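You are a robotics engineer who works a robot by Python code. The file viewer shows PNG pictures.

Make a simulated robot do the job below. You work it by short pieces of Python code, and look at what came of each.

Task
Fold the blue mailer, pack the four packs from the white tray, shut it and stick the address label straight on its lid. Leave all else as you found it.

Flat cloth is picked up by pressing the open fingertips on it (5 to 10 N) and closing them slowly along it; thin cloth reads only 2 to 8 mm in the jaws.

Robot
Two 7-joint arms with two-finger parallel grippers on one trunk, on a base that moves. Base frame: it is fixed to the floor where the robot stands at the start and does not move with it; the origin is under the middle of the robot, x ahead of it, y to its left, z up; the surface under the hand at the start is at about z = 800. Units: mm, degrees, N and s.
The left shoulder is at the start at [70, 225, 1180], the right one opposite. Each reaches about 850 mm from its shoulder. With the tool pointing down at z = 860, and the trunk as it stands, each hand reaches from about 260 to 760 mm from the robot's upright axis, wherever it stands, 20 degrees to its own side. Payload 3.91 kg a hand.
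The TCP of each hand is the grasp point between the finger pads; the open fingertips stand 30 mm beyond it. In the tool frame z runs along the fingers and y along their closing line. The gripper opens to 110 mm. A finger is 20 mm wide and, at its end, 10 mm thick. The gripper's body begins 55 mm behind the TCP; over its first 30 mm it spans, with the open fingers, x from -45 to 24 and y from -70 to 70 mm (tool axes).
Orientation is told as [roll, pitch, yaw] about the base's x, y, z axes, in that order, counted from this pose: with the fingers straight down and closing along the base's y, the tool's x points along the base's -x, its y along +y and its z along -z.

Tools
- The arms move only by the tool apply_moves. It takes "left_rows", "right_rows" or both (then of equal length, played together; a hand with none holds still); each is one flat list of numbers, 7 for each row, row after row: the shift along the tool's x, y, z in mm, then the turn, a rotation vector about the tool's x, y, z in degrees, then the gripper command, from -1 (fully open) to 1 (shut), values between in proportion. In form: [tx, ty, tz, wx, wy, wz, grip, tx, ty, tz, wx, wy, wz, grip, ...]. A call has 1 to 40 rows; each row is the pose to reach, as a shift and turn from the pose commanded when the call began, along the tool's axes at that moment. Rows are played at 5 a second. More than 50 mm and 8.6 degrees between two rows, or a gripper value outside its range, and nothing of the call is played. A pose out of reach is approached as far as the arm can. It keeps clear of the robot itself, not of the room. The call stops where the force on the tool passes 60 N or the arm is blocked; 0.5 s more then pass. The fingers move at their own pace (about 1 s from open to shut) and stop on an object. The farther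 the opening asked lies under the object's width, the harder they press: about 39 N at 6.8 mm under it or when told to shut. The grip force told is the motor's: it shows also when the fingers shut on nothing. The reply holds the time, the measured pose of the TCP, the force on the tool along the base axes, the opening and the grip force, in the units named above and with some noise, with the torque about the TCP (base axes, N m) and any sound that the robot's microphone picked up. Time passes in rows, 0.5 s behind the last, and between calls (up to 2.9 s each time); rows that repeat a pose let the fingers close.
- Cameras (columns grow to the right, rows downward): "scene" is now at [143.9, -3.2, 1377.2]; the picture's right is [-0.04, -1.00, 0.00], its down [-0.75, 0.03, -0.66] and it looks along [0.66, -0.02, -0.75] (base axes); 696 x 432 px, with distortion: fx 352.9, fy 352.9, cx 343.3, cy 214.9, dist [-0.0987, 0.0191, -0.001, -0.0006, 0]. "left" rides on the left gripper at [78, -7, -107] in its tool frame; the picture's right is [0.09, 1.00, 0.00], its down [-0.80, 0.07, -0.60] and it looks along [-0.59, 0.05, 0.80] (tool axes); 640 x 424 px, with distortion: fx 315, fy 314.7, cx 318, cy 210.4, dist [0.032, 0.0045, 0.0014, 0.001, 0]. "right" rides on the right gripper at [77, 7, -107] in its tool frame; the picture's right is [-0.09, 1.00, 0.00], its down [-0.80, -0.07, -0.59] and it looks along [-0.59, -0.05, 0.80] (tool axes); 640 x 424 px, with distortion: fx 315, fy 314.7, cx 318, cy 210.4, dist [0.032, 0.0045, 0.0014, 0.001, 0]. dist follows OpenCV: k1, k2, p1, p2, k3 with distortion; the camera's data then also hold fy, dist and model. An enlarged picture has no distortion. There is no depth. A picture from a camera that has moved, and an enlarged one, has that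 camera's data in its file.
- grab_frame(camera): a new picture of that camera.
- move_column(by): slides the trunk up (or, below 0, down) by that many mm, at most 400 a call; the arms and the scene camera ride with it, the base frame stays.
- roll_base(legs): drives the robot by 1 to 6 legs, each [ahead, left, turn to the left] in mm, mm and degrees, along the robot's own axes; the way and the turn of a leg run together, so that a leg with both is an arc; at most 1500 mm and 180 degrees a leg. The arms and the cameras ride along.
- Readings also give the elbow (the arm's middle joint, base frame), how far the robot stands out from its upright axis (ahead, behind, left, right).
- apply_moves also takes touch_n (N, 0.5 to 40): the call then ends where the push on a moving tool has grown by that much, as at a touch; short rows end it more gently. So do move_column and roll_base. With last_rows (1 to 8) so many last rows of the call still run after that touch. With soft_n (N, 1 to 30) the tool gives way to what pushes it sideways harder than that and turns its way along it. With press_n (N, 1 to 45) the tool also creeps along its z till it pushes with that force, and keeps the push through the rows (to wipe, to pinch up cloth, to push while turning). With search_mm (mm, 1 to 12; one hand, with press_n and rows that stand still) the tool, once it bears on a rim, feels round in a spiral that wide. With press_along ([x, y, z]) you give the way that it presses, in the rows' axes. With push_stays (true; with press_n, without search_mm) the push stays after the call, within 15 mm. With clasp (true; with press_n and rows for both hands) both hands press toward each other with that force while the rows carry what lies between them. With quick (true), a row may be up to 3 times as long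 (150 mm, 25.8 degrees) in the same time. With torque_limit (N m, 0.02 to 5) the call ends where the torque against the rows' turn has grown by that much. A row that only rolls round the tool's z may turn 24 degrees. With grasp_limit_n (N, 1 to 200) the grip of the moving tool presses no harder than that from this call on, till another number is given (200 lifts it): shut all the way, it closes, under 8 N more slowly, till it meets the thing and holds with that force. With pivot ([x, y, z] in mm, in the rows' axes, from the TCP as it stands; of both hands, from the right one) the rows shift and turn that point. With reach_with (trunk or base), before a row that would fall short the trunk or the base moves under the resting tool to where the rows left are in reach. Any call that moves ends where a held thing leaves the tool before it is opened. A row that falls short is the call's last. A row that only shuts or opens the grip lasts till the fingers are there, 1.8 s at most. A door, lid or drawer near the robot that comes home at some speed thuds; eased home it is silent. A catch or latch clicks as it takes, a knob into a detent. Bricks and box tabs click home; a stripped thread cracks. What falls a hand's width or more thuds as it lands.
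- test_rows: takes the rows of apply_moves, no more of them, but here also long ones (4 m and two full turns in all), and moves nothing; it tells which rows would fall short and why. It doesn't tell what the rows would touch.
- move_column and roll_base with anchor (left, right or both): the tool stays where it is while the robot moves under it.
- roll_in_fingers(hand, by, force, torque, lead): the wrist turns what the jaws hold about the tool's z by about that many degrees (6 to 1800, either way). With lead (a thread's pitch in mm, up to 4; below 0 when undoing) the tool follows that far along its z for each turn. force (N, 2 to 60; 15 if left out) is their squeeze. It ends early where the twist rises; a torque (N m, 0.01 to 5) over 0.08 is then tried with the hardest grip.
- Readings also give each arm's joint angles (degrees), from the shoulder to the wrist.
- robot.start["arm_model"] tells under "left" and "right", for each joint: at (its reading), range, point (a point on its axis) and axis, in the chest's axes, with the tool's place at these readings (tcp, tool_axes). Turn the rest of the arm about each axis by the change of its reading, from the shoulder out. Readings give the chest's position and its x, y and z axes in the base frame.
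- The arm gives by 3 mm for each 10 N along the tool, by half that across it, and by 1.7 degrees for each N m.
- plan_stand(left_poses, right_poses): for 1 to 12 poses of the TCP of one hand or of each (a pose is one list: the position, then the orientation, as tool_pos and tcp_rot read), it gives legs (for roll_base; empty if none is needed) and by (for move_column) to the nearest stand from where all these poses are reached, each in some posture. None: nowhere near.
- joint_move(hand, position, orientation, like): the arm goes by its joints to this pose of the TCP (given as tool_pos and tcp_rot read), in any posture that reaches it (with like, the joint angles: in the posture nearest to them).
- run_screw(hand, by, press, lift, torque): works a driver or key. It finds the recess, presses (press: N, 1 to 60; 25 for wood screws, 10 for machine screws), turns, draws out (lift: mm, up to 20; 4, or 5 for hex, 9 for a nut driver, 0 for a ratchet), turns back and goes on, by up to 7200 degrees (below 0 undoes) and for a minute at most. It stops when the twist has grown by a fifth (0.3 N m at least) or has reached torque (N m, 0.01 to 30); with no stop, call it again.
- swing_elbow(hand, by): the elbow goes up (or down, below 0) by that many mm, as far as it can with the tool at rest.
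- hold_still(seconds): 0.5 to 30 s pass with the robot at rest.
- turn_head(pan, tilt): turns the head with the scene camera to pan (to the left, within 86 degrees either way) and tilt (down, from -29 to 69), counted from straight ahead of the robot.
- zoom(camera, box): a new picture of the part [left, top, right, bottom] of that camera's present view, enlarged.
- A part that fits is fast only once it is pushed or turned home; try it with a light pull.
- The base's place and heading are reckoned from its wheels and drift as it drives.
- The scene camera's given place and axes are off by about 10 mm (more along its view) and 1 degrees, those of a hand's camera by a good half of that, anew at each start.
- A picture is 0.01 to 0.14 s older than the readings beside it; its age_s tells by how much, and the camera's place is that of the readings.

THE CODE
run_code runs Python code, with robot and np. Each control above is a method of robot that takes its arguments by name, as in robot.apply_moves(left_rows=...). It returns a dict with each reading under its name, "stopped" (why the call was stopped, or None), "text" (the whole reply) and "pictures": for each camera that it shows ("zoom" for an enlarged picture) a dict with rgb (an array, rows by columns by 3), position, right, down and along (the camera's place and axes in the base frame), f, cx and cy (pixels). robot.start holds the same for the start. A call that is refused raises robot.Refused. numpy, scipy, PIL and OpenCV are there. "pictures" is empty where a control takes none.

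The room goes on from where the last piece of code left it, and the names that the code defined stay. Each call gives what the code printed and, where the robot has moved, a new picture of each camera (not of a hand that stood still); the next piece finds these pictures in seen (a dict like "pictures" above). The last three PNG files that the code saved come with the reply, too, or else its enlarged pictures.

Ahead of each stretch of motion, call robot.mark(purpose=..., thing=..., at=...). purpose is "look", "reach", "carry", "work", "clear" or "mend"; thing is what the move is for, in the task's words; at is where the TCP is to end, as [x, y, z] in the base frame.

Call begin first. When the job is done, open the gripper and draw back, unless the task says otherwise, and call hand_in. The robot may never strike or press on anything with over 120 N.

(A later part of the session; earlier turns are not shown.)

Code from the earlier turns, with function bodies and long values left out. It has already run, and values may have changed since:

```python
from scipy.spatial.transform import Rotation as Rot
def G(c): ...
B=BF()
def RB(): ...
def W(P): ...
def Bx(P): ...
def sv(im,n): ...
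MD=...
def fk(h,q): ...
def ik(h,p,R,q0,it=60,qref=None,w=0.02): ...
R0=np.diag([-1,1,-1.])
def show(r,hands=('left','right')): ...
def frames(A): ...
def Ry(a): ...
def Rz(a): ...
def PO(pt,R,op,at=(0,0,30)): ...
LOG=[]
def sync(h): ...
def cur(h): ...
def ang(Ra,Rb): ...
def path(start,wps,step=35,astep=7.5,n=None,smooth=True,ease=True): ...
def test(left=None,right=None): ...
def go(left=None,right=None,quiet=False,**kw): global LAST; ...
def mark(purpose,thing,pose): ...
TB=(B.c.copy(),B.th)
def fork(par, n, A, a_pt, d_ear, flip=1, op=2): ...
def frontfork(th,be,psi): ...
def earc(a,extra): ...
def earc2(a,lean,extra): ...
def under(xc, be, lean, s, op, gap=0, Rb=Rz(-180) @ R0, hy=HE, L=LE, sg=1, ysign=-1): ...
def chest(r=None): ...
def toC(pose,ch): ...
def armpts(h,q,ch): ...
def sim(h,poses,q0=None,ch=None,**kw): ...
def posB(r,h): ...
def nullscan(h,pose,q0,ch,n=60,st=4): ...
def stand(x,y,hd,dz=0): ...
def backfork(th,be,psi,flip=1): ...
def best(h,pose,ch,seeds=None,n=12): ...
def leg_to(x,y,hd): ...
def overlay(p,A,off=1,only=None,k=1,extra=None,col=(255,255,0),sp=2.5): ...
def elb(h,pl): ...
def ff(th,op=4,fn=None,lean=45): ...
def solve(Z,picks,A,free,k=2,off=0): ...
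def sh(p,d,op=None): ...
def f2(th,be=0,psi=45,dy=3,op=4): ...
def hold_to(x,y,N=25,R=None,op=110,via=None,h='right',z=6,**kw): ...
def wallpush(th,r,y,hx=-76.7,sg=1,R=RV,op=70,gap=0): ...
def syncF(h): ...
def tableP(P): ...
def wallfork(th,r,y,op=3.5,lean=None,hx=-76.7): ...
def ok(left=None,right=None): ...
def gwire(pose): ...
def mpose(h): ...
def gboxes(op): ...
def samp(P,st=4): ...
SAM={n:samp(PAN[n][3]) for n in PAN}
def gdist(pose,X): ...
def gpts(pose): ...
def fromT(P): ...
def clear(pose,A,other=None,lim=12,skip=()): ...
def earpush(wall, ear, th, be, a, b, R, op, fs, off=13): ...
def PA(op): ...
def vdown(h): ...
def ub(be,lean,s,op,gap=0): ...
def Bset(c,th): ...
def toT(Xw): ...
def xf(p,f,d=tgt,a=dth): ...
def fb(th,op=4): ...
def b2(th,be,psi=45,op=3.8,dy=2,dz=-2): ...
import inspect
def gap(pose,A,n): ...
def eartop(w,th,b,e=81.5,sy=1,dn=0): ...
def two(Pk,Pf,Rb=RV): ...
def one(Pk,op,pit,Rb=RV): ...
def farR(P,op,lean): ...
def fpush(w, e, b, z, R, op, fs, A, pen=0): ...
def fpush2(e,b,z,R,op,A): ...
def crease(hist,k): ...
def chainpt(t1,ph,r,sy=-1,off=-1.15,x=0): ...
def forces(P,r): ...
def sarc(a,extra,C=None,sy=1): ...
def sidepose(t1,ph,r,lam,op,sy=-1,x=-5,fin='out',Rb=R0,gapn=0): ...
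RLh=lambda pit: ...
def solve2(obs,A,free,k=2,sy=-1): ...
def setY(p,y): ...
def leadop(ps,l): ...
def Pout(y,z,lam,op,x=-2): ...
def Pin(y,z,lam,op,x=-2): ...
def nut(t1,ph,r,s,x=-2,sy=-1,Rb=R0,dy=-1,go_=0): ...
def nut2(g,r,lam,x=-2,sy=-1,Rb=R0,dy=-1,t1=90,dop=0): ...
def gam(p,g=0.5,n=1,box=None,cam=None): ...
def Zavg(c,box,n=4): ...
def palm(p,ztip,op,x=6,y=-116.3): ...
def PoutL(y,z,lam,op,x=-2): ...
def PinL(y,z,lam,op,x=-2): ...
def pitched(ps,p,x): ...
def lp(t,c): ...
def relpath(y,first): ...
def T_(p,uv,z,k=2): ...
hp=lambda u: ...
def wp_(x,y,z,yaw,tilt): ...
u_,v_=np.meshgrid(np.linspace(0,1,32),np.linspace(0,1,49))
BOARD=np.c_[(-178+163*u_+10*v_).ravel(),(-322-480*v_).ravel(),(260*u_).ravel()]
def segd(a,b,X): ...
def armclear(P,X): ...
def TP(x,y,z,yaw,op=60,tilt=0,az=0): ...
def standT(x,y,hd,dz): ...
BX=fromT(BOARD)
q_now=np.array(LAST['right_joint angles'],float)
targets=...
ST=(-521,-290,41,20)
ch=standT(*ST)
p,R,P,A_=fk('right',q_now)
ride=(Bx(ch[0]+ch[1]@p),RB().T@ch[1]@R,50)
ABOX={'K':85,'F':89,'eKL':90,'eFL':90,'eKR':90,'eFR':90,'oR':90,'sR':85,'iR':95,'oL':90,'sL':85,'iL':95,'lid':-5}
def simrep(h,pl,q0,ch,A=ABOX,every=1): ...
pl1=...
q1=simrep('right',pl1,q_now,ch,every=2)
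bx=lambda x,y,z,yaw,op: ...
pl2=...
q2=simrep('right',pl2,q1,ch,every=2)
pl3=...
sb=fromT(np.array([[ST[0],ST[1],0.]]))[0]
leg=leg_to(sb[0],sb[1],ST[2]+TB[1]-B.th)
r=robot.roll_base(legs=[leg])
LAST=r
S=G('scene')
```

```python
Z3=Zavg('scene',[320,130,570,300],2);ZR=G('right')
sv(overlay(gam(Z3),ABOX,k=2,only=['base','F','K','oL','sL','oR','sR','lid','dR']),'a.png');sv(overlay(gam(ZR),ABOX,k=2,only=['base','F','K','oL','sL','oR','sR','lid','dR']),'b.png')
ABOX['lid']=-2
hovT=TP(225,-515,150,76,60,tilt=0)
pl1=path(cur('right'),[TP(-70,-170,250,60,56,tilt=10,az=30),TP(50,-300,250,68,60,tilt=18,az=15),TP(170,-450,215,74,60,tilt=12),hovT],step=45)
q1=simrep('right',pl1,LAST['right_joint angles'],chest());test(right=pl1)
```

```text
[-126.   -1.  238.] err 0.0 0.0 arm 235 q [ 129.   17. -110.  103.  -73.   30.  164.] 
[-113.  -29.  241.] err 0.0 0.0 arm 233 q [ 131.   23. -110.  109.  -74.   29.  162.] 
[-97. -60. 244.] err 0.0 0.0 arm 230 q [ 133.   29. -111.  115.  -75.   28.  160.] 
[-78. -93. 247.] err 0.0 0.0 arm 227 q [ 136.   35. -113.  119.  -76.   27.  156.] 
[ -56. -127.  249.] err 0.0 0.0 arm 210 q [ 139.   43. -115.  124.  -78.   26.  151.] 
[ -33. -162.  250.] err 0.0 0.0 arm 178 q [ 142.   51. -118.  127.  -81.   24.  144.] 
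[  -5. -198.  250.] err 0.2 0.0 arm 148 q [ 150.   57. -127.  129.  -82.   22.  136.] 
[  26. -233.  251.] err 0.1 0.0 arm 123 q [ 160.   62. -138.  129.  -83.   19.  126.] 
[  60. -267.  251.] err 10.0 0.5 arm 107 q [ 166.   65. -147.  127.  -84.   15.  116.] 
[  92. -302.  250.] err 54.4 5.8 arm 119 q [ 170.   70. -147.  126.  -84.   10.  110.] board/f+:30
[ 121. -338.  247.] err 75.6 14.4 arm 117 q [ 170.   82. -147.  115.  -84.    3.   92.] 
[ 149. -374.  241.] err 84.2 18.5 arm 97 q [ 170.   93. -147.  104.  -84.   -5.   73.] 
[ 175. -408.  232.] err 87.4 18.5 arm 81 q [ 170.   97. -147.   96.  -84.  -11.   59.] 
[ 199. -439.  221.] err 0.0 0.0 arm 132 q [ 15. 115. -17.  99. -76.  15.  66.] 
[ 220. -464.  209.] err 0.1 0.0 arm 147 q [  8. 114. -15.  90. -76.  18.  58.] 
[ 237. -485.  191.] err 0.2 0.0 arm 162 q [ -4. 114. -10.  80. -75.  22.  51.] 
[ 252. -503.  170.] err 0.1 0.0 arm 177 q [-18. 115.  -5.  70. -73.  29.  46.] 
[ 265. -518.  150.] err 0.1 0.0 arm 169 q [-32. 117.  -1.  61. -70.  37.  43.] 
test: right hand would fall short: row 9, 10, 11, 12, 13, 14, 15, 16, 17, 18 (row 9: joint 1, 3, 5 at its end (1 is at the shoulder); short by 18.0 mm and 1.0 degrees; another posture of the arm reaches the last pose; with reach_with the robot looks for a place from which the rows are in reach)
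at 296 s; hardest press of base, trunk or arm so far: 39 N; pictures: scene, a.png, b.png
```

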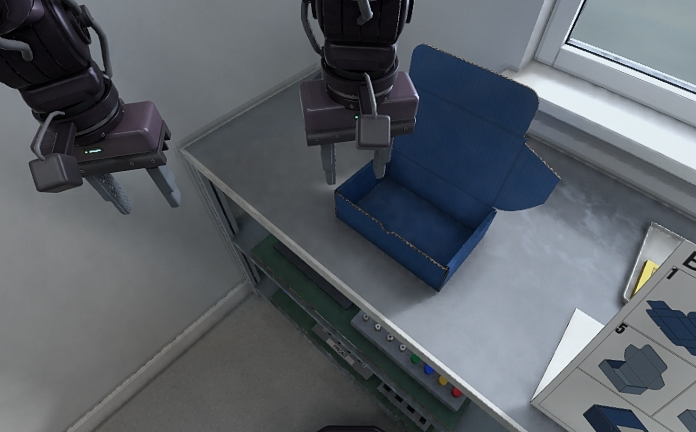

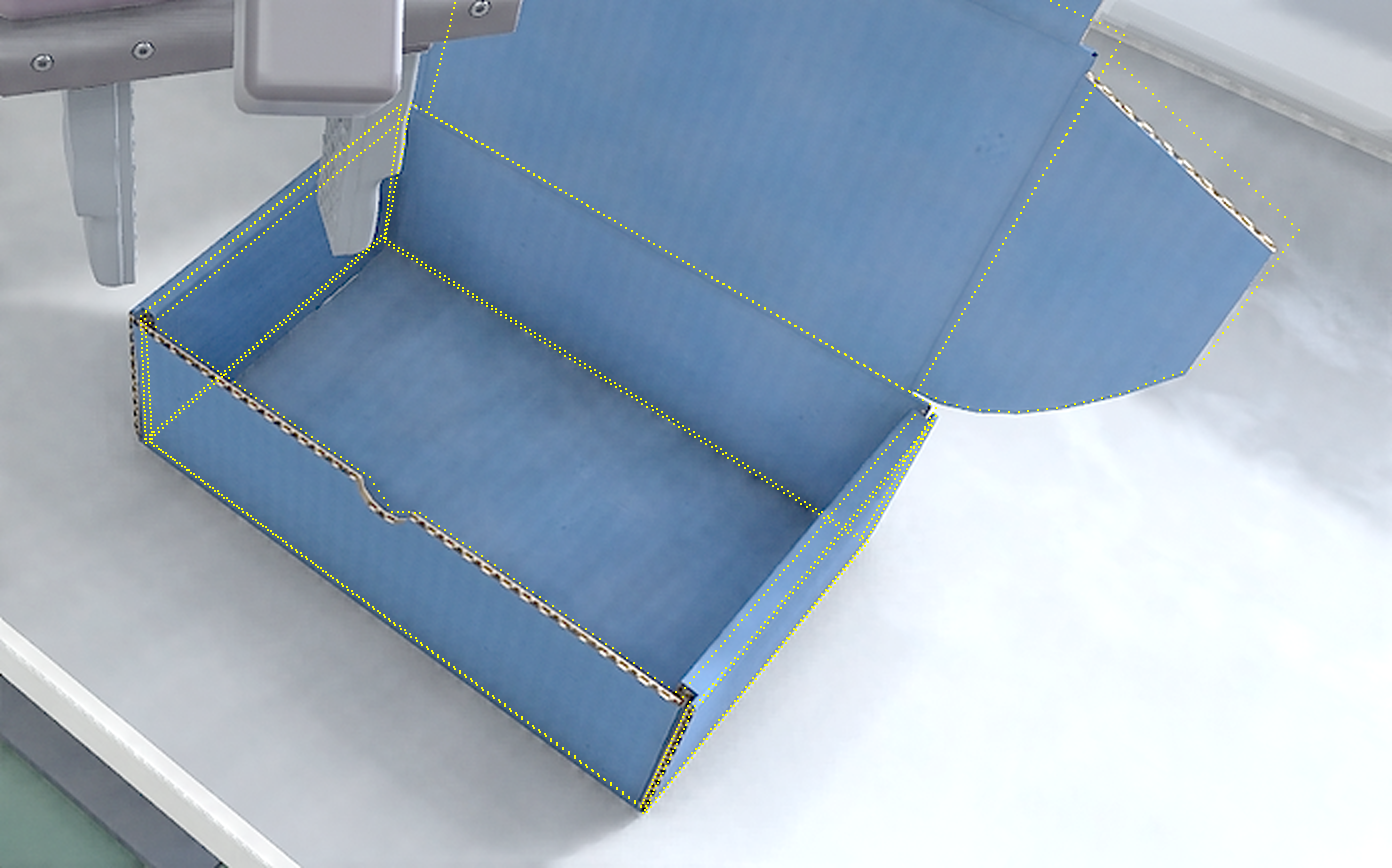

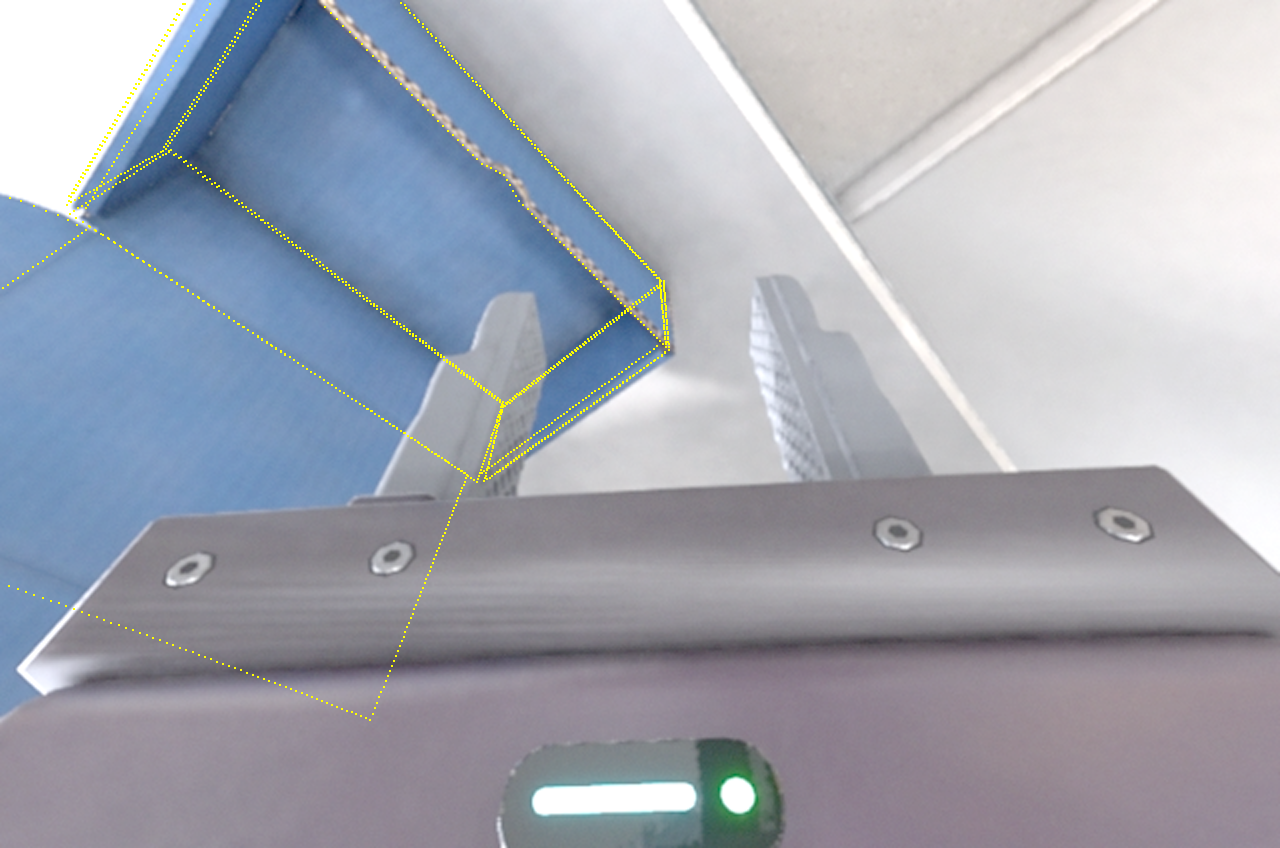

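```python
import time
from scipy.spatial import cKDTree
B.c[:2]=W([-1.5,0,0])[:2]
def obst(A=ABOX):
    T=frames(A);L=[SAM[n]@T[n][0].T+T[n][1] for n in('F','K','lid','tuck','dL','dR','oR','sR','oL','sL')]
    u_,v_=np.meshgrid(np.linspace(0,1,62),np.linspace(0,1,60));bd=np.c_[(-178+163*u_+6*v_).ravel(),(-320-330*v_).ravel(),(260*u_).ravel()]
    return np.concatenate(L+[fromT(bd)])
KD=cKDTree(obst());BXs=fromT(BOARD)[::2]
_gp={}
def gp_local(op,packL):
    k=(round(op/5),packL)
    if k not in _gp:
        X=gpts((np.zeros(3),np.eye(3),k[0]*5))[::2]
        if packL: X=np.r_[X,[(x,y,z) for x in np.linspace(-packL/2,packL/2,12) for y in(-18,18) for z in(14,33)]]
        _gp[k]=X
    return _gp[k]
def pclear(p,packL=0): return KD.query(gp_local(p[2],packL)@p[1].T+p[0],distance_upper_bound=80)[0].min()
def qmargin(q): rg=MD['right']['rng'];return np.minimum(q-rg[:,0],rg[:,1]-q).min()
def evalp(pl,q0,packL,ch):
    o=sim('right',pl,q0=q0,ch=ch,it=12)
    return max(x[1]+3*x[2] for x in o),min(qmargin(x[0]) for x in o),min(pclear(p,packL) for p in pl),min(armclear(x[3],BXs) for x in o),o[-1][0]
ch=chest();q0=np.array(LAST['right_joint angles'],float)
t0=time.time()
for z in(150,180,210,245):
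  for tilt in(15,25,35):
    for az in(15,45):
        pl=path(cur('right'),[TP(-60,-160,max(z,190),65,40,tilt=tilt*.5,az=az+15),TP(25,-255,z,72,40,tilt=tilt,az=az),TP(150,-400,z-15,76,40,tilt=tilt*.8,az=az-10),TP(240,-505,100,76,40)],step=45)
        e=evalp(pl,q0,145,ch);print(z,tilt,az,np.round(e[:4],1),e[4].round(0))
print(time.time()-t0)
```

```text
150 15 15 [74.1  0.   0.5 18.3] [ 122.   69. -147.   50.  -76.   25.   35.]
150 15 45 [28.7  0.   2.2 17.1] [-50. 114.  16.  54. -68.  34.  42.]
150 25 15 [27.   0.   1.9  0.6] [ 119.   70. -141.   48.  -79.   23.   33.]
150 25 45 [ 0.2  0.   1.9 -1.2] [ 118.   70. -138.   48.  -79.   21.   33.]
150 35 15 [  0.2   0.1   0.8 -15.5] [ 109.   72. -123.   45.  -84.   14.   29.]
150 35 45 [  0.2   0.9   1.7 -16. ] [ 116.   71. -135.   47.  -80.   20.   32.]
180 15 15 [78.7  0.  13.1 45.4] [ 122.   69. -147.   50.  -76.   25.   35.]
180 15 45 [149.7   0.    9.1  48.1] [-44. 120.  -1.  60. -55.  42.  52.]
180 25 15 [160.6   0.    4.2  28.5] [-49. 115.  13.  55. -66.  35.  43.]
180 25 45 [ 0.2  0.6  3.5 29.5] [-50. 114.  15.  54. -68.  34.  42.]
180 35 15 [23.1  0.   2.  17.5] [-49. 115.  14.  55. -67.  35.  43.]
180 35 45 [ 3.9  0.   0.8 13.5] [-44. 119.  -1.  60. -55.  42.  52.]
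210 15 15 [190.2   0.   19.6  75.6] [ 122.   69. -147.   50.  -76.   25.   35.]
210 15 45 [34.5  0.  21.4 74.2] [-48. 115.  11.  56. -65.  36.  44.]
210 25 15 [148.8   0.    9.8  59.6] [-50. 114.  16.  54. -68.  33.  42.]
210 25 45 [ 0.2  0.   7.8 58.9] [-49. 115.  14.  55. -67.  34.  43.]
210 35 15 [34.9  0.   4.8 40.9] [-48. 115.  12.  55. -66.  35.  44.]
210 35 45 [ 0.2  0.   3.4 44.6] [-50. 114.  16.  54. -68.  33.  42.]
245 15 15 [ 89.9   0.    5.3 108.1] [ 122.   69. -147.   50.  -76.   25.   35.]
245 15 45 [158.1   0.    7.7  90.1] [ 122.   69. -147.   50.  -76.   25.   35.]
245 25 15 [118.2   0.   10.5  82.8] [-47. 117.   8.  57. -62.  37.  46.]
245 25 45 [287.2   0.   13.8  50. ] [-49. 115.  13.  55. -66.  35.  43.]
245 35 15 [146.4   0.   17.8  79.3] [ 122.   69. -147.   50.  -76.   25.   35.]
245 35 45 [87.   0.  22.1 83. ] [-49. 115.  13.  55. -66.  35.  43.]
3.553892135620117
at 296 s; hardest press of base, trunk or arm so far: 39 N; pictures: none, as the robot has not moved
```

```python
import inspect, time
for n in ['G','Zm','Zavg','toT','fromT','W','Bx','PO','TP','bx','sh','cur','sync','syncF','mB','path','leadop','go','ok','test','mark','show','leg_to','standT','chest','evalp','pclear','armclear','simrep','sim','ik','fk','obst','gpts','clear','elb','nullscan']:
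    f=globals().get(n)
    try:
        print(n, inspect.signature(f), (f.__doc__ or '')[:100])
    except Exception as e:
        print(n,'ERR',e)
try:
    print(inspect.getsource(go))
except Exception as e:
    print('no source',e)
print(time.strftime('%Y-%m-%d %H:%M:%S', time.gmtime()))
p=G('scene'); sv(p['rgb'],'scene_now')
```

```text
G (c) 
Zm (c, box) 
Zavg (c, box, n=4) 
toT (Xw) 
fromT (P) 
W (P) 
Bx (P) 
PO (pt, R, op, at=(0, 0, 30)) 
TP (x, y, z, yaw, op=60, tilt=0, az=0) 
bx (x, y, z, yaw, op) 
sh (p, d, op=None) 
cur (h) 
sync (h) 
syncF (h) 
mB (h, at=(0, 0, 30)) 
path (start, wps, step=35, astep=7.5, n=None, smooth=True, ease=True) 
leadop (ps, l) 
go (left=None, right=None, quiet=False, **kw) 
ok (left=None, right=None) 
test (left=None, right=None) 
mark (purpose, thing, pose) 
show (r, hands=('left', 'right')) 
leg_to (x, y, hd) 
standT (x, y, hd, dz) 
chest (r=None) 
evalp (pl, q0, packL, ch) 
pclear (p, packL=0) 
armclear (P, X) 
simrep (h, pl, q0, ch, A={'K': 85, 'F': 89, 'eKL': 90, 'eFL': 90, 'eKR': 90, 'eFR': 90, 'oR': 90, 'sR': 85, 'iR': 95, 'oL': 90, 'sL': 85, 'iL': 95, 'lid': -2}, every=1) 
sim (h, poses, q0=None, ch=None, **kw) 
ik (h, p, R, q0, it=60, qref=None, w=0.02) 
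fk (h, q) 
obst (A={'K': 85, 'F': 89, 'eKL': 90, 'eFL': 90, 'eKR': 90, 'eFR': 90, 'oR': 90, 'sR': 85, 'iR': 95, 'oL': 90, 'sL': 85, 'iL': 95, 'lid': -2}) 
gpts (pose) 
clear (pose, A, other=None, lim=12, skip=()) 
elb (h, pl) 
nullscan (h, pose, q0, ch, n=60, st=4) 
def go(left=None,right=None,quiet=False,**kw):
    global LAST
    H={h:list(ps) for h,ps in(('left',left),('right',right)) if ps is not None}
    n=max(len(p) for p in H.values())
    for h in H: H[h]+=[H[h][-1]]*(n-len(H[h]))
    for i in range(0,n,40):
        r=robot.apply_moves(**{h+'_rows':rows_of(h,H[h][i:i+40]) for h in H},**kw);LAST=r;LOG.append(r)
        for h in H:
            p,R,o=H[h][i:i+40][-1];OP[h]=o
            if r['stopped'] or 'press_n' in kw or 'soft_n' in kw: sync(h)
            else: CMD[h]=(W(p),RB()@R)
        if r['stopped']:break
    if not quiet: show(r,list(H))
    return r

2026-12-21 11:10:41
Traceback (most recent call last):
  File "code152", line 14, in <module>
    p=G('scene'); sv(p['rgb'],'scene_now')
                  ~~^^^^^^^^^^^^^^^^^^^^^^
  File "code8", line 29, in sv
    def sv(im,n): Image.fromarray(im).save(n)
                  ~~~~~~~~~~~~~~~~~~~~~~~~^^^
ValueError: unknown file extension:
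at 296 s; hardest press of base, trunk or arm so far: 39 N; pictures: none, as the robot has not moved
```

```python
p=G('scene'); sv(p['rgb'],'scene_now.png')
```

```text
at 296 s; hardest press of base, trunk or arm so far: 39 N; pictures: scene_now.png
```

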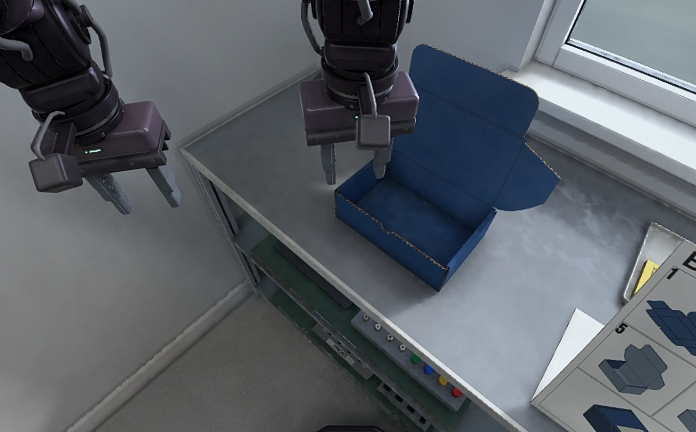

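```python
m=MD['right']
print(m['rng'].T); print(m['at']); print(m['pt'].round(1)); print(m['ax'].round(3)); print(m['tcp'],m['R'].round(3))
pp,RR,P,A=fk('right',np.zeros(7)); print('zero pose');print(P.round(1));print(A.round(3));print(pp.round(1));print(RR.round(3))
print(LAST['text'])
print(BOARD.shape, BOARD.min(0),BOARD.max(0))
```

```text
[[ -66.  -23. -147.    2.  -84. -115. -172.]
 [ 170.  147.  147.  144.   84.  115.  172.]]
[ 122.9   45.9 -113.9  107.7  -83.8   21.3  148.2]
[[  65.3 -154.9    0.5]
 [  65.3 -224.9    0.5]
 [ 117.8 -289.5   34.7]
 [ 255.6 -427.5  115. ]
 [ 430.4 -202.5   94.6]
 [ 454.  -216.9   24.8]
 [ 454.4 -216.9  -30.2]]
[[ 0.  -1.   0. ]
 [ 0.5 -0.  -0.8]
 [ 0.6 -0.7  0.4]
 [-0.3  0.3  0.9]
 [ 0.8 -0.5  0.4]
 [ 0.5  0.8  0. ]
 [ 0.  -0.  -1. ]]
[ 455.3 -217.  -165.2] [[-1.  0.  0.]
 [ 0.  1. -0.]
 [-0. -0. -1.]]
zero pose
[[  65.3 -154.9    0.5]
 [  65.3 -224.9    0.5]
 [  65.6 -224.9  -89.5]
 [  86.4 -225.  -299.4]
 [  67.5 -225.1 -584.4]
 [  67.8 -225.1 -659.5]
 [  68.  -225.1 -714.5]]
[[ 0. -1.  0.]
 [-1. -0. -0.]
 [ 0. -0. -1.]
 [-0. -1.  0.]
 [-1.  0. -0.]
 [ 0. -1.  0.]
 [ 0. -0. -1.]]
[  68.6 -225.2 -849.5]
[[-1.  0.  0.]
 [ 0.  1. -0.]
 [-0. -0. -1.]]
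time: 296.2
left_tool_pos: [266.6, 121.7, 1066.0]
left_tcp_rot: [0.0, -3.6, 36.7]
left_force: [-0.2, -0.4, -0.1]
left_wrist_torque: [-0.01, 0.0, -0.02]
left_opening: 50.4
left_grip_force: 0.0
left_joint angles: [145.5, 53.3, -127.6, 122.6, -80.9, 27.2, 161.4]
left_elbow: [-25.0, 211.4, 1345.0]
right_tool_pos: [418.8, -80.7, 1065.9]
right_tcp_rot: [0.1, -4.3, 37.2]
right_force: [-0.4, 0.2, 0.3]
right_wrist_torque: [-0.05, 0.02, 0.03]
right_opening: 50.1
right_grip_force: 0.0
right_joint angles: [128.1, 12.5, -109.2, 99.1, -72.4, 30.6, 165.7]
right_elbow: [406.4, -386.7, 1371.8]
trunk travel left (down, up): [-689.0, 251.0]
robot x, y, heading: [9.0, -286.4, 26.6]
stands out: [497.0, 265.0, 534.0, 333.0]
chest position: [14.7, -279.8, 1192.8]
chest axes: [[0.8935, 0.449, -0.0044], [-0.449, 0.8935, -0.0014], [0.0033, 0.0032, 1.0]]
head pan, tilt: [0.0, 52.1]
hardest press of base, trunk or arm so far: 39 N
stops so far: 3
(1568, 3) [-178. -802.    0.] [  -5. -322.  260.]
at 296 s; hardest press of base, trunk or arm so far: 39 N; pictures: none, as the robot has not moved
```

```python
_pp,_RR,_P0,_A0=fk('right',np.zeros(7))
S0=_P0[1].copy()
def allsol(pose,ch,n7=90):
    # returns array of joint solutions (idealised geometry) for the right arm
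    p,R=toC(pose,ch)
    Rl=R@np.diag([-1,1,-1.])   # link7 frame (zero pose = identity)
    W6=p+Rl@np.array([0,0,190.])
    q7=np.radians(np.linspace(-172,172,n7))[:,None]; q6=np.radians(np.linspace(-115,115,93))[None,:]
    s=Rl.T@(S0-W6)
    def geo(q7,q6):
        # link6 = link7*Rz(+q7) ; link5=link6*Ry(+q6)
        c,sn=np.cos(q7),np.sin(q7)
        x=c*s[0]+sn*s[1]; y=-sn*s[0]+c*s[1]; z=s[2]+0*x
        c,sn=np.cos(q6),np.sin(q6)
        x5=c*x-sn*z; z5=sn*x+c*z-75; y5=y+0*x5
        q5=np.arctan2(-y5,z5)
        zz=np.hypot(y5,z5)
        return q5,x5,zz,np.hypot(x5-19,zz-285)-300.7
    q5,x5,zz,f=geo(q7,q6)
    I,J=np.nonzero(f[:,:-1]*f[:,1:]<0)
    out=[]
    if len(I)==0: return np.zeros((0,7))
    a=q6[0,J]+(q6[0,J+1]-q6[0,J])*f[I,J]/(f[I,J]-f[I,J+1]); b=q7[I,0]
    q5,x5,zz,f=geo(b,a)
    q4=np.arctan2(x5-19,zz-285)-np.arctan2(-21,300)
    R3=Rl@(Rot.from_euler('z',b[:,None])*Rot.from_euler('y',a[:,None])*Rot.from_euler('x',q5[:,None])*Rot.from_euler('y',q4[:,None])).as_matrix()
    e=-Rot.from_matrix(R3).as_euler('YXZ',degrees=True)
    Q1=np.c_[e,np.degrees(q4),np.degrees(q5),np.degrees(a),np.degrees(b)]
    Q2=Q1.copy();Q2[:,0]+=180;Q2[:,1]=180-Q2[:,1];Q2[:,2]+=180
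    Q=np.r_[Q1,Q2];Q[:,0]=(Q[:,0]+128)%360-128;Q[:,1:3]=(Q[:,1:3]+180)%360-180
    rg=MD['right']['rng']
    return Q[((Q>=rg[:,0])&(Q<=rg[:,1])).all(1)]
np.set_printoptions(suppress=True,linewidth=200,precision=1)
ch=chest()
Q=allsol(cur('right'),ch); print(len(Q))
for q in Q:
    p,R,_,_=fk('right',q); p0,R_=toC(cur('right'),ch); print(q.round(0),np.linalg.norm(p-p0).round(1),ang(R,R_).round(1))
```

```text
6
[ 154.   -3. -141.  105.  -23.   47. -172.] 2.7 0.2
[ 157.   -6. -145.  105.  -15.   47. -168.] 2.7 0.2
[119.  14. -99.  95. -84.  24. 160.] 2.5 0.2
[ 128.   12. -110.   98.  -72.   31.  164.] 2.6 0.2
[ 135.   10. -117.  100.  -63.   36.  168.] 2.6 0.2
[ 140.    8. -123.  101.  -55.   39.  172.] 2.7 0.2
at 296 s; hardest press of base, trunk or arm so far: 39 N; pictures: none, as the robot has not moved
```

```python
def fam(Q):
    if len(Q)==0: return 'none'
    s=''
    for nm,M in(('A',(Q[:,2]<-20)&(Q[:,0]>20)),('B',~((Q[:,2]<-20)&(Q[:,0]>20)))):
        q=Q[M]
        if len(q):
            mg=np.array([qmargin(x) for x in q]);b=q[mg.argmax()]
            s+=f' {nm}: n{len(q)} best{b.round(0).astype(int).tolist()} m{mg.max():.0f}'
    return s
WP=[(-60,0,8,90),(-60,0,120,90),(-50,-100,150,80),(-30,-190,245,70),(40,-270,245,55),(120,-350,200,40),(141,-403,60,0),(141,-403,5,0),(126,-512,5,45),(253,-510,5,76),(215,-598,5,0)]
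for st in [None,(-517,-280,30,0),(-517,-350,30,0),(-517,-250,20,-20),(-517,-200,45,0),(-517,-150,40,0)]:
    ch=chest() if st is None else standT(*st)
    print(st)
    for w in WP: print('  ',w,fam(allsol(TP(*w),ch,n7=173)))
```

```text
None
   (-60, 0, 8, 90)  A: n27 best[101, 17, -125, 81, -60, 15, 108] m22 B: n23 best[21, -6, -13, 88, 0, -110, -32] m5
   (-60, 0, 120, 90)  A: n12 best[118, 17, -128, 88, -62, 28, 112] m19
   (-50, -100, 150, 80)  A: n7 best[129, 35, -131, 108, -65, 24, 120] m16 B: n3 best[-56, 142, 56, 107, -71, 22, 118] m5
   (-30, -190, 245, 70)  A: n2 best[151, 48, -137, 116, -78, 34, 118] m6 B: n4 best[-24, 136, 35, 117, -70, 37, 120] m11
   (40, -270, 245, 55)  B: n14 best[-12, 132, 15, 111, -71, 37, 116] m13
   (120, -350, 200, 40)  B: n24 best[-14, 129, -1, 99, -65, 34, 114] m18
   (141, -403, 60, 0)  A: n2 best[125, 83, -136, 87, -78, 5, 136] m6 B: n39 best[-29, 113, 0, 92, -58, 19, 146] m26
   (141, -403, 5, 0)  A: n5 best[104, 81, -124, 84, -70, 4, 136] m14 B: n68 best[103, 9, 122, 87, 57, 14, -144] m25
   (126, -512, 5, 45)  A: n5 best[35, 97, -61, 86, -65, 8, 80] m19 B: n94 best[-12, 110, -32, 90, -46, 19, 92] m37
   (253, -510, 5, 76)  A: n24 best[90, 65, -127, 36, -67, 29, 34] m17 B: n126 best[42, 37, 30, 39, 63, -94, -142] m21
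   (215, -598, 5, 0)  A: n13 best[95, 79, -127, 44, -67, 23, 102] m17 B: n140 best[96, 48, 125, 47, 62, 28, -148] m22
(-517, -280, 30, 0)
   (-60, 0, 8, 90)  A: n48 best[98, -2, -122, 65, -64, 20, 100] m20 B: n17 best[29, -16, -19, 75, -12, -108, -24] m7
   (-60, 0, 120, 90)  A: n18 best[116, -3, -126, 73, -62, 35, 106] m20
   (-50, -100, 150, 80)  A: n12 best[125, 16, -125, 95, -63, 31, 116] m21
   (-30, -190, 245, 70)  A: n7 best[142, 29, -130, 104, -70, 40, 116] m14 B: n1 best[-47, 146, 63, 102, -82, 34, 112] m1
   (40, -270, 245, 55)  A: n3 best[144, 39, -138, 98, -76, 38, 112] m8 B: n4 best[-36, 141, 42, 98, -76, 38, 112] m6
   (120, -350, 200, 40)  A: n2 best[136, 46, -142, 85, -78, 31, 108] m5 B: n14 best[-41, 136, 32, 86, -73, 34, 110] m11
   (141, -403, 60, 0)  A: n5 best[112, 58, -129, 80, -72, 15, 140] m12 B: n29 best[112, -4, 127, 84, 56, 26, -140] m19
   (141, -403, 5, 0)  A: n9 best[103, 57, -126, 77, -66, 12, 140] m18 B: n61 best[104, -3, 128, 80, 56, 20, -138] m19
   (126, -512, 5, 45)  A: n6 best[108, 73, -130, 80, -69, 9, 82] m15 B: n67 best[-48, 127, 1, 86, -37, 27, 102] m18
   (253, -510, 5, 76)  A: n6 best[85, 36, -141, 16, -64, 49, 38] m6 B: n68 best[57, 26, 17, 29, 55, -89, -132] m26
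   (215, -598, 5, 0)  A: n21 best[92, 56, -128, 34, -68, 30, 104] m16 B: n114 best[47, 33, 20, 37, 65, -95, -72] m19
(-517, -350, 30, 0)
   (-60, 0, 8, 90)  A: n36 best[67, -20, -26, 18, -77, -73, 44] m3 B: n31 best[63, -20, -19, 23, -74, -81, 40] m3
   (-60, 0, 120, 90)  A: n29 best[110, -20, -133, 47, -64, 47, 100] m3
   (-50, -100, 150, 80)  A: n17 best[122, 3, -127, 80, -61, 37, 116] m20
   (-30, -190, 245, 70)  A: n12 best[139, 16, -130, 93, -65, 45, 120] m17
   (40, -270, 245, 55)  A: n6 best[139, 27, -136, 91, -71, 42, 118] m11
   (120, -350, 200, 40)  A: n4 best[130, 37, -137, 80, -76, 34, 114] m8 B: n14 best[132, -14, 136, 84, 61, 43, -164] m8
   (141, -403, 60, 0)  A: n7 best[110, 48, -128, 77, -70, 18, 148] m14 B: n22 best[113, -9, 133, 81, 55, 28, -132] m14
   (141, -403, 5, 0)  A: n11 best[102, 47, -127, 74, -65, 15, 148] m19 B: n57 best[105, -9, 132, 77, 54, 23, -130] m14
   (126, -512, 5, 45)  A: n7 best[105, 65, -128, 82, -67, 10, 92] m17 B: n51 best[-54, 133, 10, 88, -39, 26, 110] m12
   (253, -510, 5, 76)  A: n8 best[86, 31, -137, 18, -66, 45, 42] m10 B: n76 best[58, 20, 13, 29, 58, -89, -128] m26
   (215, -598, 5, 0)  A: n15 best[96, 54, -131, 46, -66, 27, 116] m16 B: n107 best[96, 24, 126, 47, 63, 29, -136] m21
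(-517, -250, 20, -20)
   (-60, 0, 8, 90)  A: n54 best[96, -10, -113, 58, -72, 17, 90] m12
   (-60, 0, 120, 90)  A: n22 best[114, -11, -118, 65, -70, 35, 96] m12
   (-50, -100, 150, 80)  A: n16 best[127, 7, -124, 91, -61, 36, 112] m23
   (-30, -190, 245, 70)  A: n10 best[144, 19, -130, 98, -65, 47, 112] m17
   (40, -270, 245, 55)  A: n5 best[143, 26, -138, 91, -71, 45, 108] m9
   (120, -350, 200, 40)  A: n4 best[130, 33, -137, 75, -78, 38, 102] m6 B: n8 best[127, -16, 129, 76, 73, 41, -164] m7
   (141, -403, 60, 0)  A: n8 best[112, 42, -132, 72, -69, 24, 138] m15 B: n21 best[114, -8, 133, 75, 57, 32, -138] m14
   (141, -403, 5, 0)  A: n11 best[104, 42, -130, 69, -65, 20, 138] m17 B: n52 best[105, -8, 131, 72, 57, 26, -136] m15
   (126, -512, 5, 45)  A: n9 best[106, 57, -129, 72, -68, 16, 80] m16 B: n57 best[110, 5, 134, 77, 48, 29, 160] m12
   (253, -510, 5, 76)  B: n36 best[60, 25, 14, 27, -21, -90, -64] m25
   (215, -598, 5, 0)  B: n56 best[56, 35, 22, 28, -51, -91, 30] m24
(-517, -200, 45, 0)
   (-60, 0, 8, 90)  A: n10 best[103, 37, -123, 102, -64, 6, 108] m20
   (-60, 0, 120, 90)  A: n7 best[124, 36, -127, 108, -67, 21, 112] m17 B: n3 best[-61, 142, 59, 107, -72, 18, 110] m5
   (-50, -100, 150, 80)  A: n3 best[141, 53, -138, 123, -71, 21, 116] m9 B: n6 best[-33, 132, 33, 124, -63, 24, 118] m15
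   (-30, -190, 245, 70)  B: n5 best[3, 133, 9, 127, -69, 40, 112] m14
   (40, -270, 245, 55)  B: n18 best[157, -11, 124, 120, 39, 48, 148] m12
   (120, -350, 200, 40)  B: n35 best[149, 10, 120, 104, 33, 46, 152] m20
   (141, -403, 60, 0)  A: n3 best[24, 103, -43, 88, -72, 12, 128] m12 B: n50 best[-2, 116, -34, 92, -53, 24, 138] m31
   (141, -403, 5, 0)  A: n5 best[21, 99, -46, 86, -65, 10, 128] m19 B: n71 best[-10, 110, -30, 89, -49, 20, 138] m34
   (126, -512, 5, 45)  A: n11 best[20, 109, -64, 84, -49, 22, 78] m35 B: n96 best[15, 111, -62, 84, -46, 24, 80] m36
   (253, -510, 5, 76)  A: n8 best[84, 67, -130, 21, -67, 41, 22] m17 B: n117 best[29, 54, 55, 30, -60, -90, -42] m24
   (215, -598, 5, 0)  A: n6 best[81, 76, -129, 21, -66, 42, 90] m18 B: n129 best[17, 58, 70, 30, -59, -90, 24] m25
(-517, -150, 40, 0)
   (-60, 0, 8, 90)  A: n9 best[105, 37, -124, 106, -63, 5, 106] m21
   (-60, 0, 120, 90)  A: n6 best[126, 37, -128, 112, -66, 20, 110] m18 B: n3 best[-60, 140, 59, 111, -72, 17, 108] m6
   (-50, -100, 150, 80)  A: n2 best[134, 59, -129, 124, -78, 18, 110] m6 B: n5 best[-35, 127, 38, 125, -69, 22, 112] m15
   (-30, -190, 245, 70)  B: n5 best[6, 134, 6, 128, -68, 41, 106] m13
   (40, -270, 245, 55)  B: n19 best[155, -10, 122, 118, 41, 48, 144] m13
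   (120, -350, 200, 40)  B: n40 best[147, 11, 120, 101, 35, 47, 150] m22
   (141, -403, 60, 0)  A: n1 best[32, 95, -42, 81, -80, 6, 118] m4 B: n53 best[-12, 116, -27, 88, -51, 27, 134] m31
   (141, -403, 5, 0)  A: n2 best[29, 92, -47, 78, -73, 5, 118] m11 B: n82 best[-22, 111, -20, 85, -47, 23, 134] m36
   (126, -512, 5, 45)  A: n9 best[25, 102, -60, 74, -59, 20, 66] m25 B: n120 best[-1, 109, -48, 78, -45, 28, 76] m38
   (253, -510, 5, 76)  B: n47 best[44, 47, 38, 28, 38, -89, -132] m26
   (215, -598, 5, 0)  B: n42 best[35, 53, 50, 28, 31, -89, -58] m26
at 296 s; hardest press of base, trunk or arm so far: 39 N; pictures: none, as the robot has not moved
```

```python
RG=MD['right']['rng']
def solA(pose,ch,n7=70):
    # family-A self-motion (J7 unwrapped), with margins
    p,R=toC(pose,ch)
    Rl=R@np.diag([-1,1,-1.]);W6=p+Rl@np.array([0,0,190.])
    q7=np.radians(np.linspace(-180,180,121))[:,None]; q6=np.radians(np.linspace(-30,100,27))[None,:]
    s=Rl.T@(S0-W6)
    def geo(q7,q6):
        c,sn=np.cos(q7),np.sin(q7)
        x=c*s[0]+sn*s[1]; y=-sn*s[0]+c*s[1]; z=s[2]+0*x
        c,sn=np.cos(q6),np.sin(q6)
        x5=c*x-sn*z; z5=sn*x+c*z-75; y5=y+0*x5
        q5=np.arctan2(-y5,z5);zz=np.hypot(y5,z5)
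        return q5,x5,zz,np.hypot(x5-19,zz-285)-300.7
    q5,x5,zz,f=geo(q7,q6)
    I,J=np.nonzero(f[:,:-1]*f[:,1:]<0)
    a=q6[0,J]+(q6[0,J+1]-q6[0,J])*f[I,J]/(f[I,J]-f[I,J+1]); b=q7[I,0]
    I,J=np.nonzero(f[:-1]*f[1:]<0)
    a=np.r_[a,q6[0,J]]; b=np.r_[b,q7[I,0]+(q7[I+1,0]-q7[I,0])*f[I,J]/(f[I,J]-f[I+1,J])]
    if len(a)==0: return None,-50
    q5,x5,zz,f=geo(b,a)
    q4=np.arctan2(x5-19,zz-285)-np.arctan2(-21,300)
    k=(q5<0)&(q4>0);a,b,q5,q4=a[k],b[k],q5[k],q4[k]
    if len(a)==0: return None,-50
    R3=Rl@(Rot.from_euler('z',b[:,None])*Rot.from_euler('y',a[:,None])*Rot.from_euler('x',q5[:,None])*Rot.from_euler('y',q4[:,None])).as_matrix()
    e=-Rot.from_matrix(R3).as_euler('YXZ',degrees=True)
    Q=np.c_[e,np.degrees(q4),np.degrees(q5),np.degrees(a),np.degrees(b)]
    Q[:,0]=(Q[:,0]+128)%360-128;Q[:,2]=(Q[:,2]+270)%360-270
    mg=np.minimum(Q-RG[:,0],RG[:,1]-Q).min(1)
    mg=np.where((Q[:,0]>60)&(Q[:,2]<-70),mg,-50)
    return Q,mg
def bestA(pose,ch):
    Q,mg=solA(pose,ch)
    if Q is None: return None,-50
    i=mg.argmax();return Q[i],mg[i]
import warnings; warnings.filterwarnings('ignore')
ch=chest()
for pos in [(-30,-190,245),(40,-270,245),(40,-260,200),(110,-340,180),(141,-403,120)]:
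    print(pos)
    for tilt in(0,15,25):
        print('  ',tilt,[(az,round(float(bestA(TP(*pos,60,30,tilt,az),ch)[1]))) for az in((0,) if tilt==0 else(-30,0,30,60,90,120,150))])
for st in [(-517,-290,36,5),(-517,-320,36,10),(-517,-340,38,14)]:
    ch=standT(*st);print(st)
    for w in WP+[(40,-270,245,55,30,12,70),(120,-350,200,40,30,12,70)]: q,mg=bestA(TP(*w),ch);print('  ',w,q,round(float(mg)))
```

```text
(-30, -190, 245)
   0 [(0, 7)]
   15 [(-30, 7), (0, 3), (30, 5), (60, 9), (90, 7), (120, 8), (150, 8)]
   25 [(-30, 6), (0, 9), (30, 0), (60, 7), (90, 8), (120, 8), (150, 7)]
(40, -270, 245)
   0 [(0, -4)]
   15 [(-30, -2), (0, -4), (30, -8), (60, -6), (90, -9), (120, -4), (150, -3)]
   25 [(-30, -2), (0, -3), (30, -8), (60, -50), (90, -49), (120, -4), (150, -4)]
(40, -260, 200)
   0 [(0, -3)]
   15 [(-30, -2), (0, 0), (30, 0), (60, -4), (90, -3), (120, -1), (150, 1)]
   25 [(-30, -3), (0, -3), (30, -20), (60, -50), (90, -50), (120, 1), (150, 0)]
(110, -340, 180)
   0 [(0, -5)]
   15 [(-30, -7), (0, -8), (30, -46), (60, -50), (90, -8), (120, -5), (150, -6)]
   25 [(-30, -8), (0, -37), (30, -50), (60, -50), (90, -50), (120, -5), (150, -7)]
(141, -403, 120)
   0 [(0, -5)]
   15 [(-30, -14), (0, -50), (30, -50), (60, -50), (90, -50), (120, -3), (150, -2)]
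   25 [(-30, -7), (0, -50), (30, -50), (60, -50), (90, -50), (120, -2), (150, -5)]
(-517, -290, 36, 5)
   (-60, 0, 8, 90) [ 100.     4.3 -124.8   71.1  -60.3   20.   105. ] 22
   (-60, 0, 120, 90) [ 115.8    5.2 -125.5   77.6  -62.9   31.9  108. ] 21
   (-50, -100, 150, 80) [ 123.4   24.5 -123.9   99.1  -66.8   26.8  117. ] 17
   (-30, -190, 245, 70) [ 148.    33.9 -137.1  109.3  -67.4   40.   119.7] 10
   (40, -270, 245, 55) [ 148.8   45.8 -142.1  103.   -78.4   35.   113.6] 5
   (120, -350, 200, 40) [ 140.6   56.1 -142.9   89.   -82.9   25.7  108. ] 1
   (141, -403, 60, 0) [ 118.2   67.1 -134.9   84.4  -72.5   12.3  141. ] 12
   (141, -403, 5, 0) [ 106.3   66.4 -130.1   81.5  -66.1   10.   140.9] 17
   (126, -512, 5, 45) [ 112.7   83.1 -132.2   83.   -70.8    5.    80.7] 13
   (253, -510, 5, 76) [  89.5   51.  -130.2   29.6  -66.8   34.3   36. ] 17
   (215, -598, 5, 0) [  94.9   67.6 -127.5   42.5  -67.7   25.   105.3] 16
   (40, -270, 245, 55, 30, 12, 70) [ 150.2   62.1 -135.6  110.8  -78.3   25.   114.4] 6
   (120, -350, 200, 40, 30, 12, 70) [ 147.    69.9 -141.9   96.1  -79.4   20.   107.5] 5
(-517, -320, 36, 10)
   (-60, 0, 8, 90) [  97.    -1.8 -124.6   60.6  -61.9   22.6  102. ] 21
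   (-60, 0, 120, 90) [ 113.5   -1.1 -126.9   68.6  -62.8   35.   106.5] 20
   (-50, -100, 150, 80) [ 123.3   17.8 -126.8   93.5  -62.7   30.   118.6] 20
   (-30, -190, 245, 70) [ 141.3   31.3 -130.9  104.3  -70.3   38.3  120. ] 14
   (40, -270, 245, 55) [ 145.1   41.3 -140.2  100.5  -75.4   36.1  117. ] 7
   (120, -350, 200, 40) [ 135.1   53.1 -137.8   87.3  -82.3   25.6  111. ] 2
   (141, -403, 60, 0) [ 112.6   63.7 -129.3   83.2  -72.4   11.9  144. ] 12
   (141, -403, 5, 0) [ 102.8   62.4 -126.9   80.2  -65.7   10.   144. ] 18
   (126, -512, 5, 45) [ 106.3   79.7 -126.9   84.   -69.6    5.    85.2] 14
   (253, -510, 5, 76) [  89.2   49.1 -128.3   31.1  -66.8   32.2   39. ] 17
   (215, -598, 5, 0) [  96.9   66.6 -129.8   47.3  -65.9   24.1  111. ] 17
   (40, -270, 245, 55, 30, 12, 70) [ 144.9   57.5 -132.3  108.9  -75.2   25.   118.1] 9
   (120, -350, 200, 40, 30, 12, 70) [ 140.1   66.6 -136.3   95.6  -77.    20.   111.5] 7
(-517, -340, 38, 14)
   (-60, 0, 8, 90) [  96.    -3.2 -126.    56.4  -61.5   24.4  102. ] 20
   (-60, 0, 120, 90) [ 111.4   -1.8 -126.7   64.4  -64.5   35.   105.2] 20
   (-50, -100, 150, 80) [ 122.2   17.3 -127.    91.2  -62.9   30.   119.1] 20
   (-30, -190, 245, 70) [ 142.9   29.1 -134.9  103.8  -66.    39.9  123. ] 12
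   (40, -270, 245, 55) [ 143.5   41.9 -138.8   99.9  -76.3   35.   118.5] 8
   (120, -350, 200, 40) [ 137.1   52.4 -141.5   88.5  -79.7   26.8  114. ] 4
   (141, -403, 60, 0) [ 115.1   63.4 -133.6   84.4  -70.2   12.9  147. ] 13
   (141, -403, 5, 0) [ 103.3   62.7 -128.3   80.9  -64.7   10.   146.4] 19
   (126, -512, 5, 45) [ 110.5   80.3 -132.3   85.6  -68.3    5.    88. ] 15
   (253, -510, 5, 76) [  90.4   52.1 -128.2   35.9  -65.7   30.    42.3] 18
   (215, -598, 5, 0) [  94.8   69.8 -124.3   49.8  -67.4   20.   111.6] 17
   (40, -270, 245, 55, 30, 12, 70) [ 146.1   56.5 -134.9  109.2  -73.1   25.   120.7] 11
   (120, -350, 200, 40, 30, 12, 70) [ 141.5   66.8 -138.5   96.6  -75.9   19.6  114. ] 8
at 296 s; hardest press of base, trunk or arm so far: 39 N; pictures: none, as the robot has not moved
```

```python
def bestA2(pose,ch):
    Q,mg=solA(pose,ch)
    if Q is None: return None,-50
    i=mg.argmax();return Q[i],mg[i]
KEY=[(-76,0,5,90),(-28,0,5,90),(-70,0,120,90),(-60,-170,170,80,30,0,0),(10,-250,200,60,30,12,70),(90,-310,150,50,30,12,70),(141,-403,60,0),(141,-403,5,0),(126,-512,50,45),(253,-510,5,76),(215,-598,5,0)]
res=[];t0=time.time()
for y in(-290,-320,-350,-380):
    for hd in(26,30,34,38,43):
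        for dz in(-10,14,40,70):
            ch=standT(-517,y,hd,dz);M=[];q4=[]
            for w in KEY:
                q,mg=bestA2(TP(*w),ch);M.append(mg);q4.append(-1 if q is None else q[3])
            res.append((min(M),y,hd,dz,np.round(M).astype(int).tolist(),round(min(q4))))
res.sort(reverse=True)
for r_ in res[:25]:print(r_)
print([r_ for r_ in res if r_[1]==-290 and r_[2]==43]);print(time.time()-t0)
```

```text
(np.float64(15.293385610166581), -320, 38, 70, [23, 22, 21, 18, 16, 16, 18, 22, 15, 20, 25], 24)
(np.float64(12.60250091732766), -350, 38, 40, [17, 14, 19, 19, 17, 16, 15, 21, 13, 20, 20], 31)
(np.float64(12.554523922579477), -320, 34, 40, [18, 16, 19, 19, 17, 18, 15, 22, 13, 17, 21], 19)
(np.float64(12.52060864573508), -380, 43, 70, [17, 13, 20, 20, 16, 16, 18, 22, 13, 23, 25], 28)
(np.float64(11.684987986761286), -320, 34, 70, [17, 13, 19, 21, 19, 18, 19, 23, 17, 12, 24], 14)
(np.float64(11.635457043990069), -350, 38, 70, [16, 12, 19, 20, 18, 16, 19, 22, 18, 21, 23], 23)
(np.float64(11.528840967977885), -290, 34, 40, [22, 23, 22, 18, 15, 14, 16, 20, 12, 14, 21], 19)
(np.float64(10.4622793399014), -320, 38, 40, [22, 21, 21, 18, 12, 15, 15, 20, 10, 20, 21], 29)
(np.float64(9.410444421580223), -290, 34, 70, [22, 21, 23, 20, 16, 16, 19, 22, 16, 9, 24], 14)
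(np.float64(8.470363193144465), -320, 34, 14, [18, 17, 19, 17, 15, 16, 13, 19, 8, 17, 18], 26)
(np.float64(8.02720141154677), -350, 38, 14, [18, 16, 18, 18, 12, 14, 12, 19, 8, 18, 18], 36)
(np.float64(7.983973253834222), -320, 30, -10, [13, 9, 13, 20, 17, 17, 12, 18, 8, 10, 16], 16)
(np.float64(7.945404940465423), -380, 43, 40, [19, 16, 18, 17, 15, 13, 16, 19, 8, 20, 20], 34)
(np.float64(7.7212245617729565), -290, 34, 14, [23, 21, 21, 17, 10, 12, 13, 19, 8, 16, 17], 20)
(np.float64(7.697381241594881), -350, 34, -10, [12, 8, 12, 19, 14, 13, 11, 16, 9, 16, 15], 31)
(np.float64(7.531522436144154), -320, 30, 14, [12, 8, 13, 21, 17, 16, 14, 19, 12, 8, 18], 16)
(np.float64(7.414106385948116), -290, 30, -10, [19, 18, 19, 19, 13, 13, 11, 16, 8, 7, 16], 16)
(np.float64(6.862286984185914), -290, 38, 70, [23, 24, 20, 16, 7, 14, 15, 23, 12, 18, 25], 20)
(np.float64(6.533014862611331), -350, 34, 14, [11, 7, 12, 21, 18, 16, 15, 19, 9, 18, 17], 27)
(np.float64(6.299181044221385), -320, 38, 14, [23, 20, 20, 18, 9, 10, 12, 18, 6, 18, 16], 34)
(np.float64(5.871238626481869), -290, 30, 14, [18, 17, 19, 20, 17, 15, 14, 19, 12, 6, 18], 14)
(np.float64(4.91059031729705), -380, 38, -10, [11, 6, 11, 19, 14, 13, 11, 16, 5, 16, 15], 31)
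(np.float64(4.7829680696466355), -380, 38, 14, [9, 5, 12, 20, 17, 17, 14, 19, 8, 18, 18], 27)
(np.float64(4.734342540002842), -350, 34, 40, [10, 5, 12, 20, 17, 19, 15, 22, 13, 18, 20], 21)
(np.float64(4.586400282940815), -320, 30, 40, [11, 6, 13, 20, 17, 19, 18, 22, 16, 5, 21], 16)
[(np.float64(-50.0), -290, 43, 70, [24, 23, 22, 14, 6, 10, 16, 24, -50, 24, 27], 28), (np.float64(-50.0), -290, 43, 40, [24, 22, 19, 12, 4, 2, 11, 20, -50, 21, 22], 35), (np.float64(-50.0), -290, 43, 14, [21, 22, 19, 10, 1, -1, 6, 16, -50, 18, 15], 38), (np.float64(-50.0), -290, 43, -10, [23, 21, 20, 8, -5, -7, 2, 11, -50, 14, 12], 41)]
2.060699224472046
at 296 s; hardest press of base, trunk or arm so far: 39 N; pictures: none, as the robot has not moved
```

```python
chN=standT(-517,-322,37.5,62)
BXs=fromT(BOARD)
def tp(v,op=31): return TP(v[0],v[1],v[2],v[3],op,v[4],v[5])
def evalA(pl,ch,packL):
    M=[];AC=[];TC=[]
    for p in pl:
        q,mg=bestA2(p,ch)
        if q is None or mg<-40: M.append(-10);AC.append(50)
        else: M.append(mg);AC.append(armclear(armpts('right',q,ch),BXs))
        TC.append(min(80,pclear(p,packL)))
    return np.array(M),np.array(AC),np.array(TC)
E0=(170,-455,75,60,0,70);E1=(-62,0,112,90.5,0,70)
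V=np.array([(95,-320,170,60,8,70),(10,-245,235,60,10,70),(-65,-140,190,80,4,70)],float)
def cost(V):
    pl=path(tp(E0),[tp(v) for v in V]+[tp(E1)],step=30,ease=False)
    M,AC,TC=evalA(pl,chN,140)
    P=np.array([p[0] for p in pl]);L=np.linalg.norm(np.diff(P,axis=0),axis=1).sum()
    rt=sum(ang(a[1],b[1]) for a,b in zip(pl,pl[1:]))
    TC=TC[:-2]
    return np.maximum(0,14-M).max()*4+np.maximum(0,45-AC).max()+np.maximum(0,42-TC).max()*2+L*0.03+rt*0.1,(M,AC,TC,L,rt)
rng=np.random.default_rng(0);best,info=cost(V);t0=time.time();n=0
while time.time()-t0<40:
    V2=V+rng.normal(size=V.shape)*np.array([12,12,12,6,4,0])*rng.choice([.3,1])*(rng.random(V.shape)<.4);c,i2=cost(V2);n+=1
    if c<best:best,info,V=c,i2,V2
print(n,best);print(V.round(0));print([np.round(x) for x in info])
```

```text
305 24.009307260175596
[[ 136. -297.  171.   61.   18.   70.]
 [  55. -230.  241.   67.   22.   70.]
 [ -86. -128.  186.   87.    2.   70.]]
[array([15., 16., 17., 18., 19., 19., 18., 17., 19., 18., 18., 18., 19., 19., 20., 21., 19., 21., 22., 23., 22., 21.]), array([129., 124., 118., 112., 106., 101.,  99.,  98.,  98.,  99.,  99., 101., 108., 120., 137., 156., 175., 190., 208., 226., 222., 208.]), array([80., 80., 80., 80., 80., 74., 65., 56., 54., 52., 47., 47., 44., 64., 80., 80., 80., 80., 76., 61.]), np.float64(620.0), np.float64(54.0)]
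at 296 s; hardest press of base, trunk or arm so far: 39 N; pictures: none, as the robot has not moved
```

```python
for k in(0,.5,1):
    V2=V.copy();V2[:,4]*=k;c,i2=cost(V2);print(k,round(c,1),[np.round(np.min(x)) for x in i2])
tgt=fromT(np.array([[-517,-322,0.]]))[0]
leg=leg_to(tgt[0],tgt[1],37.5+TB[1]-B.th);print(leg)
pG=TP(253,-510,5.5,76)
mark('reach','refills pack in the white tray',pG)
r=robot.move_column(by=49);LAST=r;sync('left');sync('right');print(r['stopped'],r['chest position'])
r=robot.roll_base(legs=[leg]);LAST=r;sync('left');sync('right');show(r)
rx,ry,rh=r['robot x, y, heading'];print(toT([rx,ry,801]),rh-TB[1],r['chest position'])
```

```text
0 63.2 [np.float64(10.0), np.float64(122.0), np.float64(30.0), np.float64(625.0), np.float64(30.0)]
0.5 36.8 [np.float64(13.0), np.float64(111.0), np.float64(37.0), np.float64(623.0), np.float64(40.0)]
1 24.0 [np.float64(15.0), np.float64(98.0), np.float64(44.0), np.float64(620.0), np.float64(54.0)]
[-19.18277048380519, -25.712234279393535, -5.416422767968324]
None [16.3, -280.8, 1241.9]
t 298.9 stopped: None
l tcp [-294.2  126.8  315. ] tip [-293.   128.3  285.1] rpyB [ 0.2 -3.6 46.9] F [ 0.5  0.5 -0.4] T [-0.02, 0.0, -0.05] op 50.4 gf 0.2
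   q [145.7, 53.2, -127.7, 122.8, -80.8, 27.2, 161.4] elbow [-597.4  162.1  596.6]
r tcp [-107.9  -44.5  316.3] tip [-106.3  -42.6  286.4] rpyB [ 0.2 -4.7 47.3] F [-0.8  0.6  0.2] T [0.02, 0.02, 0.01] op 50.1 gf 0.1
   q [128.2, 12.5, -109.2, 99.1, -72.3, 30.6, 165.7] elbow [ -62.3 -345.8  620.7]
  > hardest press of base, trunk or arm so far: 39 N
  > stops so far: 3
[-516.7 -319.3   -0.1] 37.51642276796832 [8.1, -314.4, 1243.0]
at 299 s; hardest press of base, trunk or arm so far: 39 N; pictures: scene, right, left
```

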